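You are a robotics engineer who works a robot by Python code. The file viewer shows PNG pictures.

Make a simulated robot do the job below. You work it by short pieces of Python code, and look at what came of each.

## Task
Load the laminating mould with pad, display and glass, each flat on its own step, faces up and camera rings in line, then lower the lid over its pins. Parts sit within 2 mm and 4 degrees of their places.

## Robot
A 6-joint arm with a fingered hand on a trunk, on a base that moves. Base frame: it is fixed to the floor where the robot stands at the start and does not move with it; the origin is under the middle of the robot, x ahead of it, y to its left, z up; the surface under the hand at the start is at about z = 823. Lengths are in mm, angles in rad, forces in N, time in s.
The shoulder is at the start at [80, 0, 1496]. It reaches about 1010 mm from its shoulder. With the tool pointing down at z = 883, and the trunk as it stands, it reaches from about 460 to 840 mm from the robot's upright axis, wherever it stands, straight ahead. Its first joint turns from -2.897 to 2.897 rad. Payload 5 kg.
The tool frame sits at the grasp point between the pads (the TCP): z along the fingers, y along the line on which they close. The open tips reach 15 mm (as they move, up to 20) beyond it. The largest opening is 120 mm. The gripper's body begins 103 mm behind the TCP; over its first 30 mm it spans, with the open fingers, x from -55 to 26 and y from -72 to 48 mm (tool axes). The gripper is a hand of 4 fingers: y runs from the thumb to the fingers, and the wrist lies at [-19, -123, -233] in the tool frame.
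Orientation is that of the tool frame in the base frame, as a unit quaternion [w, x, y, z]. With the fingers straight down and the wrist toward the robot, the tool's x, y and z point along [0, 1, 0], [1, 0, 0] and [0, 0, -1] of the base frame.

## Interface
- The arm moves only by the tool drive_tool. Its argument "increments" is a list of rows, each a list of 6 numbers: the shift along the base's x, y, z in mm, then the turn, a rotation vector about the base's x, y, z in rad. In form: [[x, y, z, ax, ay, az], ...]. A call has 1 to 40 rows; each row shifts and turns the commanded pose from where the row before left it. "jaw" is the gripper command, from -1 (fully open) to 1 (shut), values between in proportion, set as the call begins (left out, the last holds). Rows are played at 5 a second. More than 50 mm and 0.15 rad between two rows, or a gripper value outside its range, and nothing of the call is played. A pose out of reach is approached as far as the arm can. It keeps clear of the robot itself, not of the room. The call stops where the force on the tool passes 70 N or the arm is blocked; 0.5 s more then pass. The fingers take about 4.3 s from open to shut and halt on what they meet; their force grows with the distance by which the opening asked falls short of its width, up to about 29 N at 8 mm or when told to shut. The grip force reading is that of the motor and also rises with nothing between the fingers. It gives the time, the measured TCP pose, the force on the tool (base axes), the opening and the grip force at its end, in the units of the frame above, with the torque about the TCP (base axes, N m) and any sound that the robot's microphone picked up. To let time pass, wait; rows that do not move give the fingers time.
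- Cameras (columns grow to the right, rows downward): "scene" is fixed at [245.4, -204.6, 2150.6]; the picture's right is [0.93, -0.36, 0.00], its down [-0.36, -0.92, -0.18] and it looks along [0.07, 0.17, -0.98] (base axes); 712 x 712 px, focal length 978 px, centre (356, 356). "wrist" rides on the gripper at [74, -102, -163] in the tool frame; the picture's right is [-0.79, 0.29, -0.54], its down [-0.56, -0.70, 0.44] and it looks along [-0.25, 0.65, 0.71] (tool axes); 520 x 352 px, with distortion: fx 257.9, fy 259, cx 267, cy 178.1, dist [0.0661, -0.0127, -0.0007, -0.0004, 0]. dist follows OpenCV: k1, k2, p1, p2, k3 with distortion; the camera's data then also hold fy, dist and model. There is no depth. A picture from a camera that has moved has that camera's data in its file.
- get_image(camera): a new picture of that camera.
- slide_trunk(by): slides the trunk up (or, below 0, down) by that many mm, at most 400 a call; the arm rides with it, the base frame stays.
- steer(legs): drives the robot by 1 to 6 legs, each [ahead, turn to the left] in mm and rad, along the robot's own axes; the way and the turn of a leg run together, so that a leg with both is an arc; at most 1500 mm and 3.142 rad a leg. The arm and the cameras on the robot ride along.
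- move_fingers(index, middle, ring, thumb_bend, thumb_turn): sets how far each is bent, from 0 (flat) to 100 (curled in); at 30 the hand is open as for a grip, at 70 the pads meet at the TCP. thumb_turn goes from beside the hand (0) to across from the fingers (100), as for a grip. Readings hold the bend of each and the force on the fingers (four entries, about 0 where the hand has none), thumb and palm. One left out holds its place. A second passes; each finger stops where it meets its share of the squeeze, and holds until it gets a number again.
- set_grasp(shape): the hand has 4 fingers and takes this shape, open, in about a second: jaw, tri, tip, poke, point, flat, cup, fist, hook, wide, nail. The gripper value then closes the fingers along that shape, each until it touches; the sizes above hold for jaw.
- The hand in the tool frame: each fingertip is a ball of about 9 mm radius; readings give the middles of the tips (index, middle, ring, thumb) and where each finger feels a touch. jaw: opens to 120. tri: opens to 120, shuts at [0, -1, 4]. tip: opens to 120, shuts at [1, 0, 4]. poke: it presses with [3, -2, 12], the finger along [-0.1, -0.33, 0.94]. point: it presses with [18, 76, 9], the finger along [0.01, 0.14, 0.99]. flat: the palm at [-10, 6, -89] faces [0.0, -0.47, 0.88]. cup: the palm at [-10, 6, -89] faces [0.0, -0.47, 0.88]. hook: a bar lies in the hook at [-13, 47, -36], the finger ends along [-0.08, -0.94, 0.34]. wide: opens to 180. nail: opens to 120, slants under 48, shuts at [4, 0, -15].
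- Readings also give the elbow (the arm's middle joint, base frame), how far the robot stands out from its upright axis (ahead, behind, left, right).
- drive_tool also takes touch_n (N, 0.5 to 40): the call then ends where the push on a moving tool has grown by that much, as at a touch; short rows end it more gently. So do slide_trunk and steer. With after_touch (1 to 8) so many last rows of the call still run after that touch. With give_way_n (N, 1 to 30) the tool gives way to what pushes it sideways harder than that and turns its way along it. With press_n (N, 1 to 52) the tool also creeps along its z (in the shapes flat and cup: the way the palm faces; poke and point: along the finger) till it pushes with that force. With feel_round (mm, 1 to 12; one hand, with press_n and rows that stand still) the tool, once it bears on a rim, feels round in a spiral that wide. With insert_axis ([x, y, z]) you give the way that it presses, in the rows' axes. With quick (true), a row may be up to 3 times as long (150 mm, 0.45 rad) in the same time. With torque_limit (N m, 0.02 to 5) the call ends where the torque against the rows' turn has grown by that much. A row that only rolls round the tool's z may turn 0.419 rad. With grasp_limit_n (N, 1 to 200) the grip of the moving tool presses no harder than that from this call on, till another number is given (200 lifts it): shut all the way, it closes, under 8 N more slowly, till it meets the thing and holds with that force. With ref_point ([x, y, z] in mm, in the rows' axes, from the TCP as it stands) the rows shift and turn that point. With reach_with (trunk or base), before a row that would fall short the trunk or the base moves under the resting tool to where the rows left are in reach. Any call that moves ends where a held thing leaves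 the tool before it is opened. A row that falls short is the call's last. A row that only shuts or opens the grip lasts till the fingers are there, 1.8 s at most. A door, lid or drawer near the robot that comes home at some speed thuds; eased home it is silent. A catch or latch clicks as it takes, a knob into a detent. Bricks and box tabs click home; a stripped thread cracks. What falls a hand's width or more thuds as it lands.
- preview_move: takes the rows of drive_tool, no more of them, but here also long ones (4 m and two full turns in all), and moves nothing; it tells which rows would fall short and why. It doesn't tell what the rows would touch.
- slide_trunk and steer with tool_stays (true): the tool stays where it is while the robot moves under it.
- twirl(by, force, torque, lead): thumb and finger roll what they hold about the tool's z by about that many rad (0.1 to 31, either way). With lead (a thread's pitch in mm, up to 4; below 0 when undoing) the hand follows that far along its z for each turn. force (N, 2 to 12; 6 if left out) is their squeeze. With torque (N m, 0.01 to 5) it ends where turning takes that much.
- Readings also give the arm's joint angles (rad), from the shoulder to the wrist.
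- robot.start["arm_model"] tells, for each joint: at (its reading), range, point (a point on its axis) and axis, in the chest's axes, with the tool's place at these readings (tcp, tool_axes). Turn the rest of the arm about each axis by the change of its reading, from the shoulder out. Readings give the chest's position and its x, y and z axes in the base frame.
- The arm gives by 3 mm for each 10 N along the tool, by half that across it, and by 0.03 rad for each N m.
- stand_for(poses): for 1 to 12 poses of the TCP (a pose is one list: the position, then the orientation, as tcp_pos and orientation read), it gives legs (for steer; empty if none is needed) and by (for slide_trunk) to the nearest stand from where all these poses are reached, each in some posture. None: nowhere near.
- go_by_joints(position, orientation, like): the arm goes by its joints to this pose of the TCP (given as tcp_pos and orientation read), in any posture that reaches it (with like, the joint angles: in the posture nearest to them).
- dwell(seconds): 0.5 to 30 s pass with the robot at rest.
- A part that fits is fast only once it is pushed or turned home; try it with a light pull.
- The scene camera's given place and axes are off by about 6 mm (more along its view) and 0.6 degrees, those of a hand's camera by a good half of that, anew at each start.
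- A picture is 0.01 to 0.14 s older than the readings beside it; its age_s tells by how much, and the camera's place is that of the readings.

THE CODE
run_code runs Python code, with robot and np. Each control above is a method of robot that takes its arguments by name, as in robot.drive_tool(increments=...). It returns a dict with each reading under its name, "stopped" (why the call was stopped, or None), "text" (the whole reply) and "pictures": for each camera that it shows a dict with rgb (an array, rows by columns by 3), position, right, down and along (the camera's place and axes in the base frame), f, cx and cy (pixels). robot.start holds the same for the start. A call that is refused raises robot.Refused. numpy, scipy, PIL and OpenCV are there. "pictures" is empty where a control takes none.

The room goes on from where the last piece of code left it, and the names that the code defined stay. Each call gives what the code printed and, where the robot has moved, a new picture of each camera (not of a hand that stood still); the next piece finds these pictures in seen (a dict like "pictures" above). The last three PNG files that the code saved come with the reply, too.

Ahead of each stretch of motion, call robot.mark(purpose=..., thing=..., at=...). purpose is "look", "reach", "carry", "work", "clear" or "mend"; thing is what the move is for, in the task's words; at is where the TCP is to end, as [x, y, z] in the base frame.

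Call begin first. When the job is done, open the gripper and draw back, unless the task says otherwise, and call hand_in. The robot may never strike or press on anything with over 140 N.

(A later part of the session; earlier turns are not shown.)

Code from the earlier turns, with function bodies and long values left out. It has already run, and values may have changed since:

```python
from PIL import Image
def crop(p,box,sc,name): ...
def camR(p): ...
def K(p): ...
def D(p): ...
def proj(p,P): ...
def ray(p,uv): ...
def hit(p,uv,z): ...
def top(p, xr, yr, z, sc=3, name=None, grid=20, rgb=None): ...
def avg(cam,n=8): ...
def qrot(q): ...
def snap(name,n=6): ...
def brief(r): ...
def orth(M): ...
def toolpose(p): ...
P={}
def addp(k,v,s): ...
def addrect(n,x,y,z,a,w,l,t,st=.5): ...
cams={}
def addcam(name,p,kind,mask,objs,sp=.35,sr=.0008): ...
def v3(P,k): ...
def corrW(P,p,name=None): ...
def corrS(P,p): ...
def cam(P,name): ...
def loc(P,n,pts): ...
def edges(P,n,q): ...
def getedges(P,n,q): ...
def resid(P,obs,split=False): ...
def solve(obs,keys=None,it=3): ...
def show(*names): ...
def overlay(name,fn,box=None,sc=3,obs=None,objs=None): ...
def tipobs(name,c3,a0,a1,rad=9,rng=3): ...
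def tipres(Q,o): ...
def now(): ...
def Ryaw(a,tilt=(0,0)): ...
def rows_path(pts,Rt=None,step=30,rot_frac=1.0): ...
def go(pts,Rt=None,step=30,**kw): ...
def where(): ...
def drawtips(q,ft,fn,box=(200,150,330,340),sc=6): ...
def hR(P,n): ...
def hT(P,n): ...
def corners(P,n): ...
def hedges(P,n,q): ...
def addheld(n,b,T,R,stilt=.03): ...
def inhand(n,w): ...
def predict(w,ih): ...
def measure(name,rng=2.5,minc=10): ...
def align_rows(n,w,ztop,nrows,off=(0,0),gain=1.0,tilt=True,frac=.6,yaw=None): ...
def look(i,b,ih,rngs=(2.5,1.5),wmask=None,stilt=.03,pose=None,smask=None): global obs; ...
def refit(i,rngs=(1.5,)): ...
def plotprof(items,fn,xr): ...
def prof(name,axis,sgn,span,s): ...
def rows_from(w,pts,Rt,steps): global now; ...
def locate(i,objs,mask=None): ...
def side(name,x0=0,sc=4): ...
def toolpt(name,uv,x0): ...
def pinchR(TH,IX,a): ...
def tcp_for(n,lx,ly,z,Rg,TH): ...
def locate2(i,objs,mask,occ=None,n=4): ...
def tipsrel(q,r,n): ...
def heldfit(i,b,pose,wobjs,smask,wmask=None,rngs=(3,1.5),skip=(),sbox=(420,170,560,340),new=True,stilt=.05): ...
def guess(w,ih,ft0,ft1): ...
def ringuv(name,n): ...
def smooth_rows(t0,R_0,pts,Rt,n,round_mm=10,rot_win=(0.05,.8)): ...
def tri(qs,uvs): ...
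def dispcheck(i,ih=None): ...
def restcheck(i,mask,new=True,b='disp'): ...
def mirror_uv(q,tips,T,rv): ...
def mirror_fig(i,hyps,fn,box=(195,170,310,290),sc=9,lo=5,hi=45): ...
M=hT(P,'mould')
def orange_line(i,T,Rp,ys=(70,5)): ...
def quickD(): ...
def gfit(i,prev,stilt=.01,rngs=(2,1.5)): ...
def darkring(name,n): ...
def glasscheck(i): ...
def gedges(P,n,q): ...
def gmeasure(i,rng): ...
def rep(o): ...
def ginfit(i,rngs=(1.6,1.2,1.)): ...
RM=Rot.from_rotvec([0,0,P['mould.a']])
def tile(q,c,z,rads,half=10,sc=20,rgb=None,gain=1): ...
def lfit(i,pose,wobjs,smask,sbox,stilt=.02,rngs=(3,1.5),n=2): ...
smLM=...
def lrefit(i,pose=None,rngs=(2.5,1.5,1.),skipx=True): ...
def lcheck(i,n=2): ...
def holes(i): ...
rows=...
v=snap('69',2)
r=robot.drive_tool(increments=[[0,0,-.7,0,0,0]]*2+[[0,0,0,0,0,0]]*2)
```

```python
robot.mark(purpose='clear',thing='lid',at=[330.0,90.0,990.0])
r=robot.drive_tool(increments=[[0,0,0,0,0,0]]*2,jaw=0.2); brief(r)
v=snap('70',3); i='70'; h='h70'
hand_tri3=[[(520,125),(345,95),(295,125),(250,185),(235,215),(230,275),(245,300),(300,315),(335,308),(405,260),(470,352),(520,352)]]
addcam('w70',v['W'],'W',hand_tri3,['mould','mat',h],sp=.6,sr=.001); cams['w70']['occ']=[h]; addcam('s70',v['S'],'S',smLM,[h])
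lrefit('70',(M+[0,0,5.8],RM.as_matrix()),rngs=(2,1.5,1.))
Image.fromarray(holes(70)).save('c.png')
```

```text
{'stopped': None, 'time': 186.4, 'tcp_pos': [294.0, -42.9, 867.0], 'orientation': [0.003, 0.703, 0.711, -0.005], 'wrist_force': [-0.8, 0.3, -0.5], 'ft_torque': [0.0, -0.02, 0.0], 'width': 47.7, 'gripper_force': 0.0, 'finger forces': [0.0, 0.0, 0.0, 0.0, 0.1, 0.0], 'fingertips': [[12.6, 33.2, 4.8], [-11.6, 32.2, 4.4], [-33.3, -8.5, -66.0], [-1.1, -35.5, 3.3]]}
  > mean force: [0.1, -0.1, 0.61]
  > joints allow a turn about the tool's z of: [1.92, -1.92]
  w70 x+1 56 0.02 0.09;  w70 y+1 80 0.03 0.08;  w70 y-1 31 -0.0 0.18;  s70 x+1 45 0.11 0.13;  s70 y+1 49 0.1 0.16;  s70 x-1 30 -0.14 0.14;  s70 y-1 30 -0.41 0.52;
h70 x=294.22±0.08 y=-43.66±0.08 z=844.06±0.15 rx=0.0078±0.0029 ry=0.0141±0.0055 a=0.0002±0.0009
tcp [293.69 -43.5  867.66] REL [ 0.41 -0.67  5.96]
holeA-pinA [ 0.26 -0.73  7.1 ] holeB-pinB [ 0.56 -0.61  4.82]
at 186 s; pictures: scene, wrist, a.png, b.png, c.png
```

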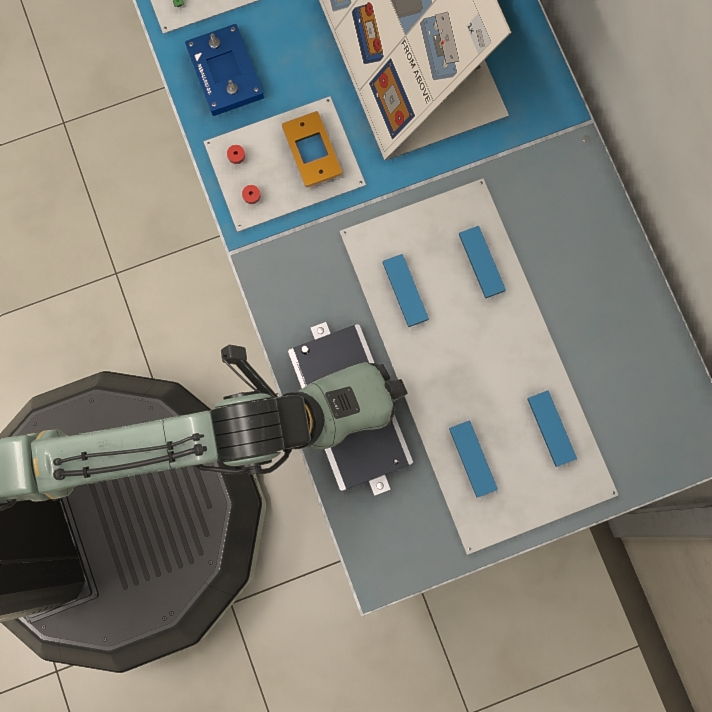

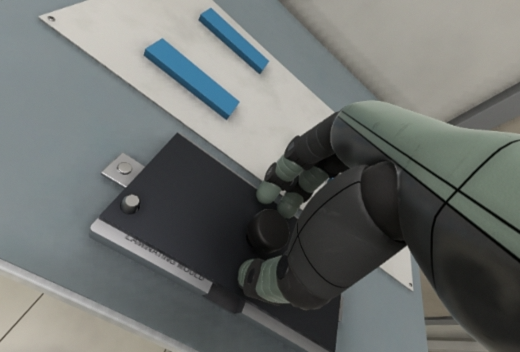

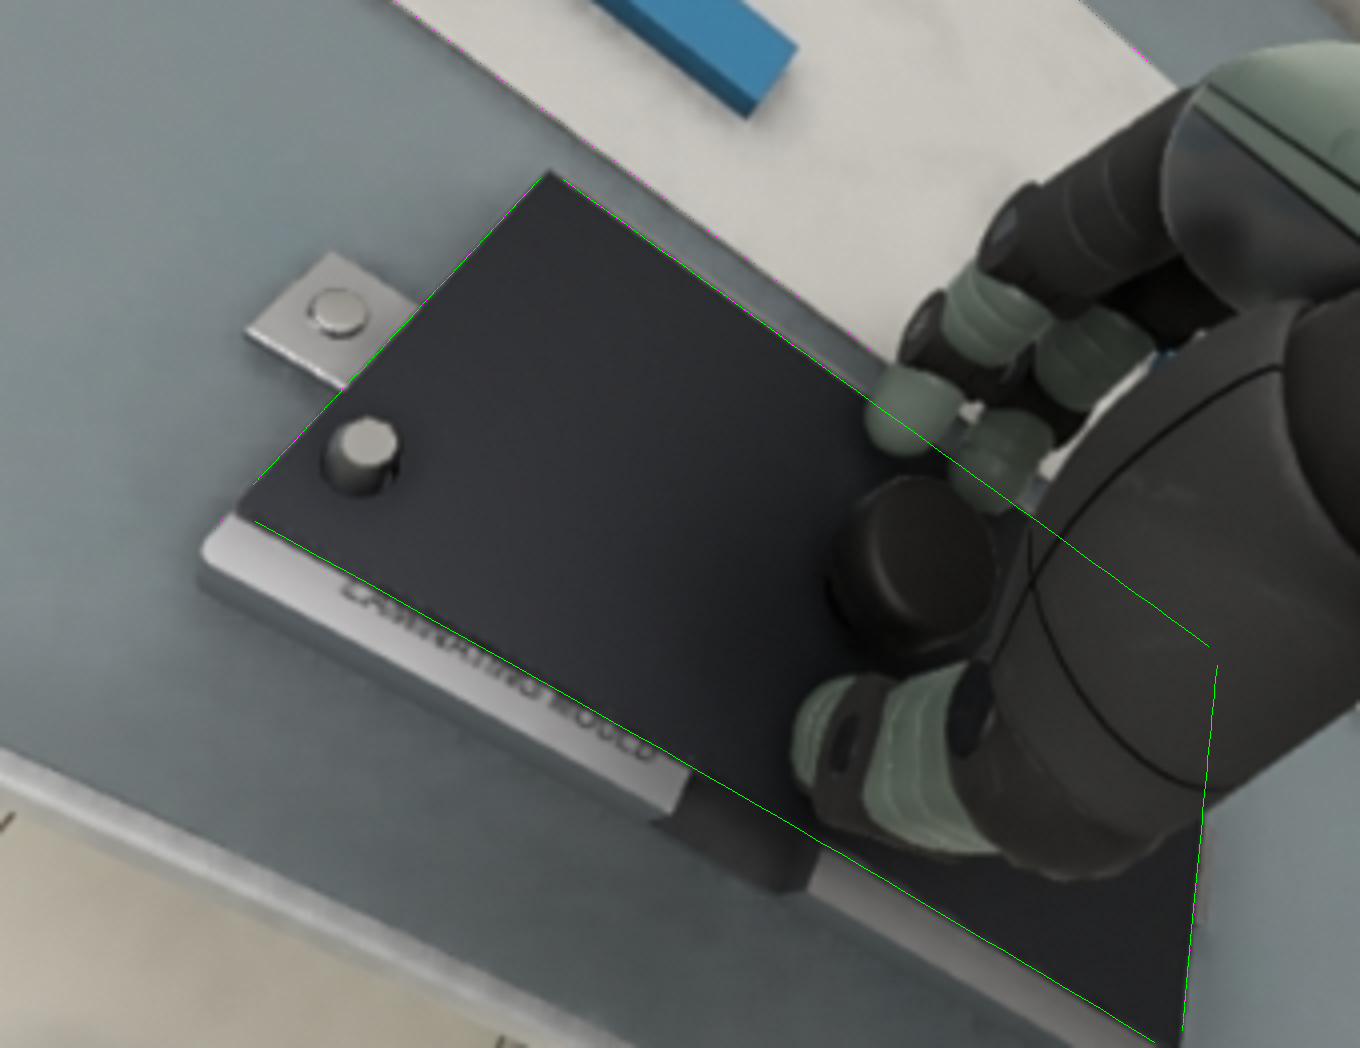

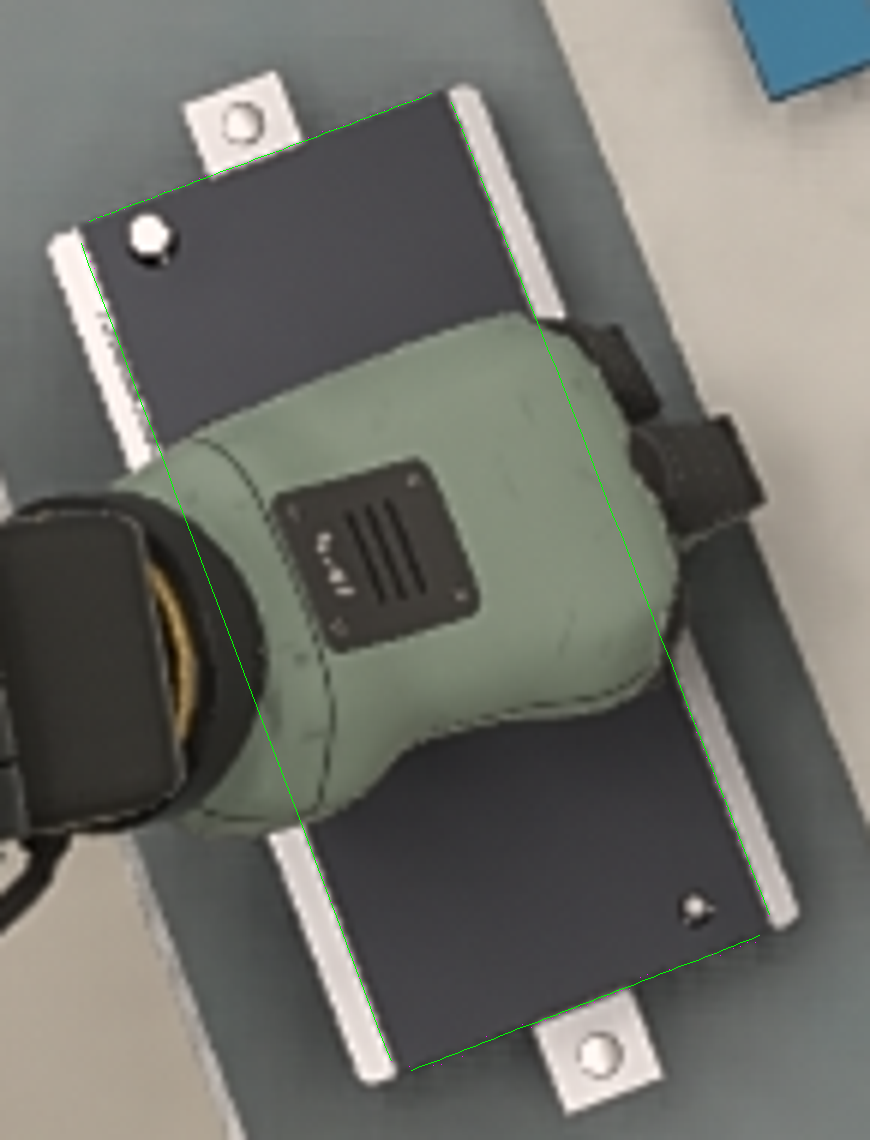

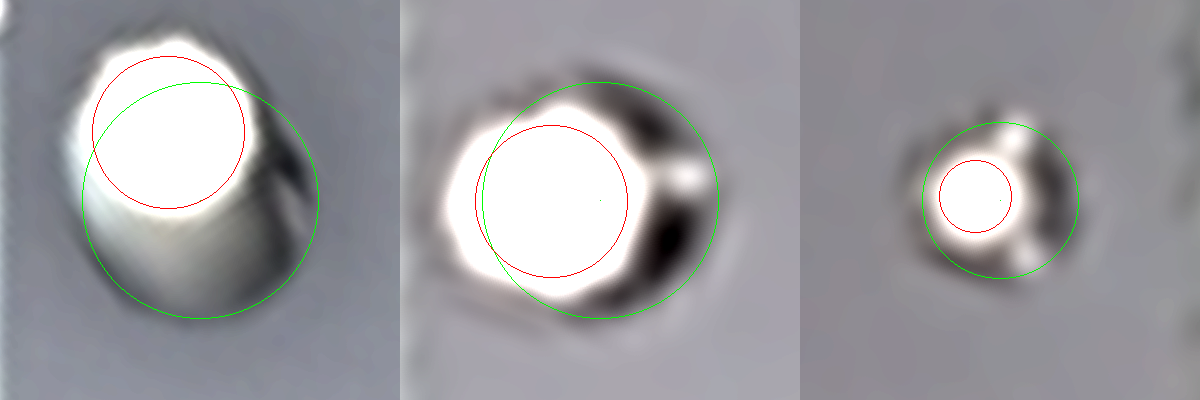

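```python
q=cam(P,'w70'); t0=q['tcp']
rows,Y=smooth_rows(t0,q['Rt'],[[t0[0],t0[1],925],[330,90,990]],q['Rt'],12,round_mm=25)
print(robot.preview_move(increments=rows)['text'])
r=robot.drive_tool(increments=rows,jaw=-1); brief(r)
v=snap('71',2); S=corrS(P,v['S'])
top(S,(225,365),(-180,95),843.3,5,'a.png',20)
s0=robot.start['pictures']['scene']['rgb']; Image.fromarray(np.hstack([s0,v['S']['rgb']])).save('b.png')
```

```text
every row is in reach
fingertips at the last pose, as now bent (base frame): [[363.0, 102.0, 985.0], [364.0, 78.0, 986.0], [323.0, 58.0, 1057.0], [296.0, 89.0, 987.0]]
{'stopped': None, 'time': 189.1, 'tcp_pos': [331.6, 89.7, 990.7], 'orientation': [0.004, 0.704, 0.71, -0.005], 'wrist_force': [0.2, 0.2, -0.4], 'ft_torque': [-0.01, -0.01, -0.01], 'width': 114.7, 'gripper_force': 0.1, 'finger forces': [0.0, 0.0, 0.0, 0.0, 0.0, 0.0], 'fingertips': [[11.0, 69.1, 3.3], [-11.1, 69.4, 5.1], [-33.3, -8.5, -66.0], [-0.4, -68.9, 1.8]]}
  > joints allow a turn about the tool's z of: [1.222, -1.571]
at 189 s; pictures: scene, wrist, a.png, b.png
```

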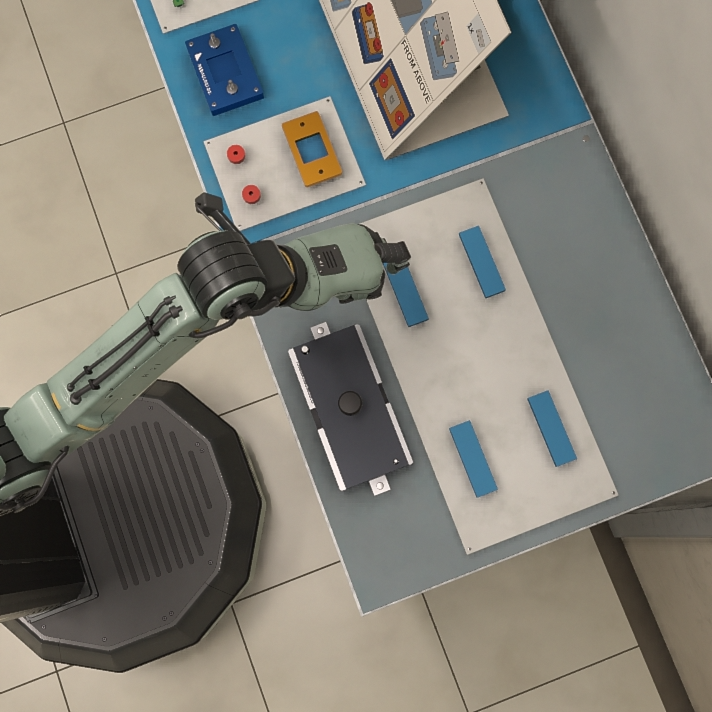

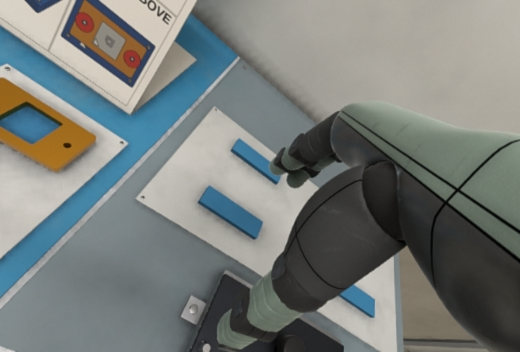

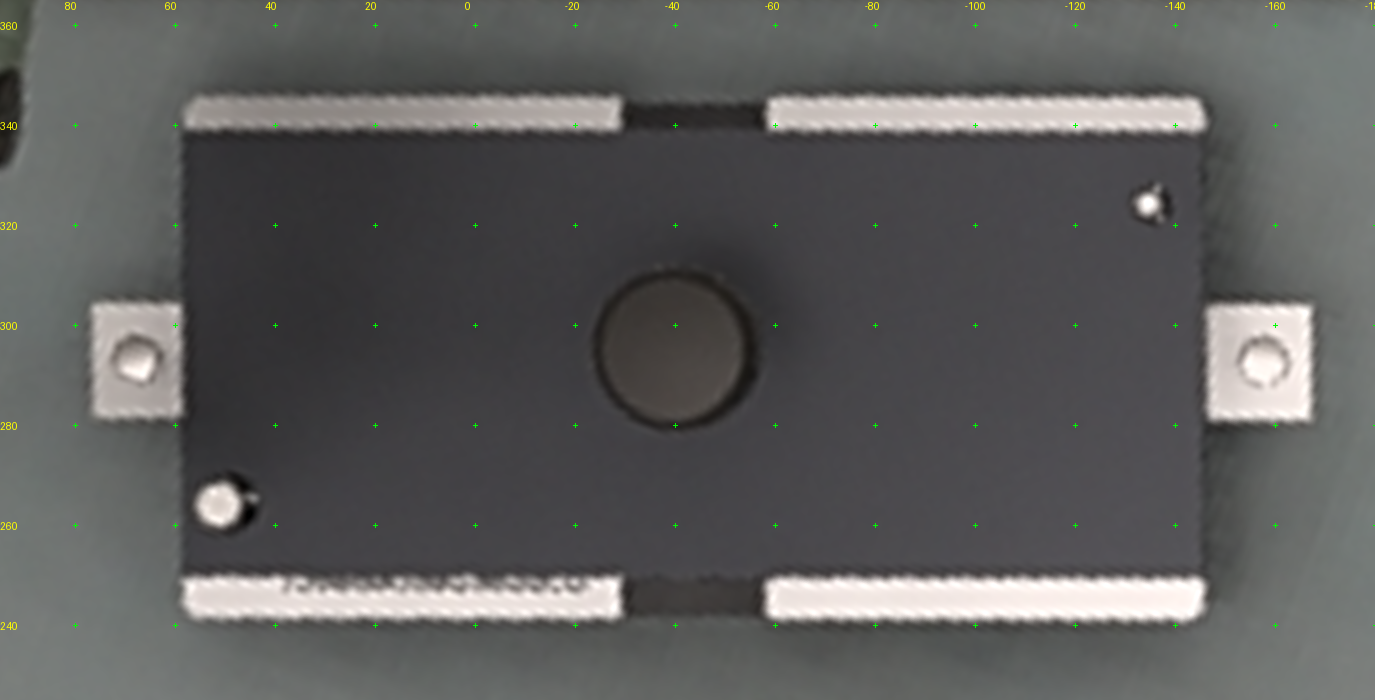

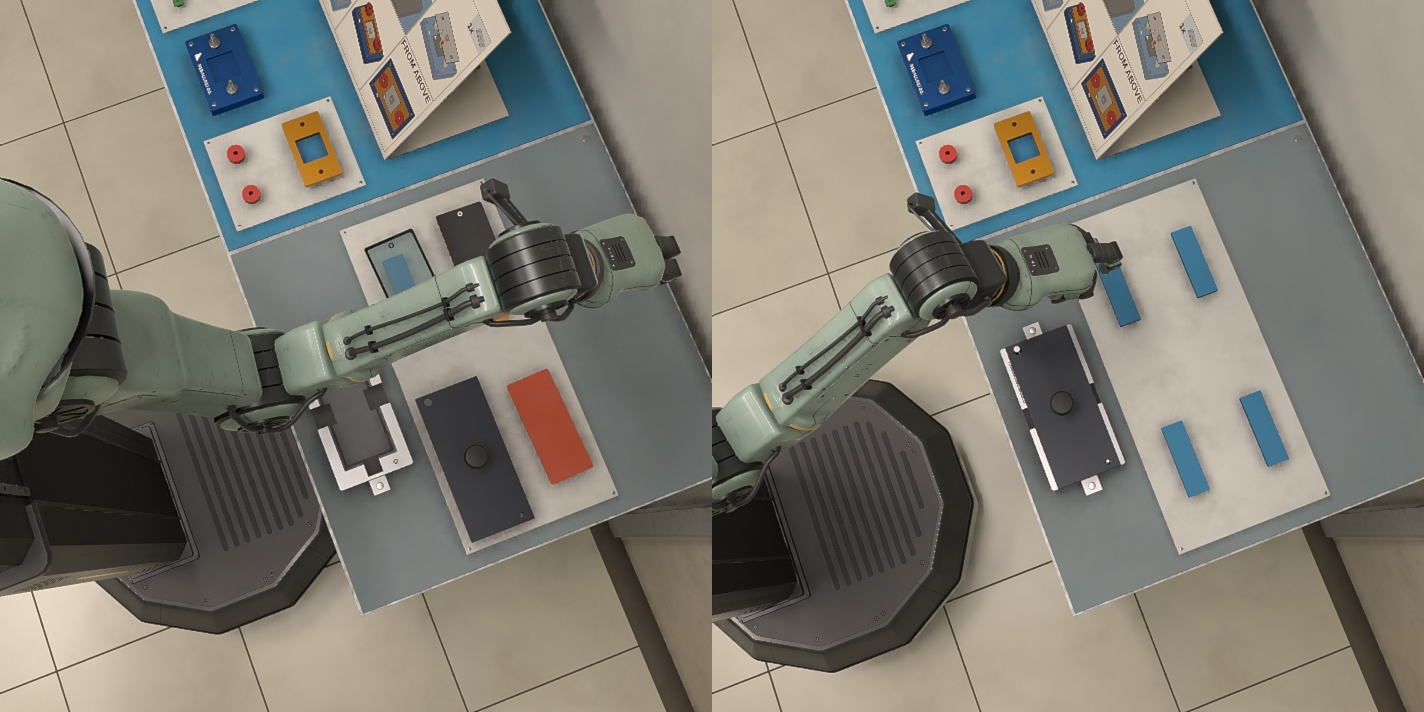

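Request:
hand_in()

```text
Handed in.
```

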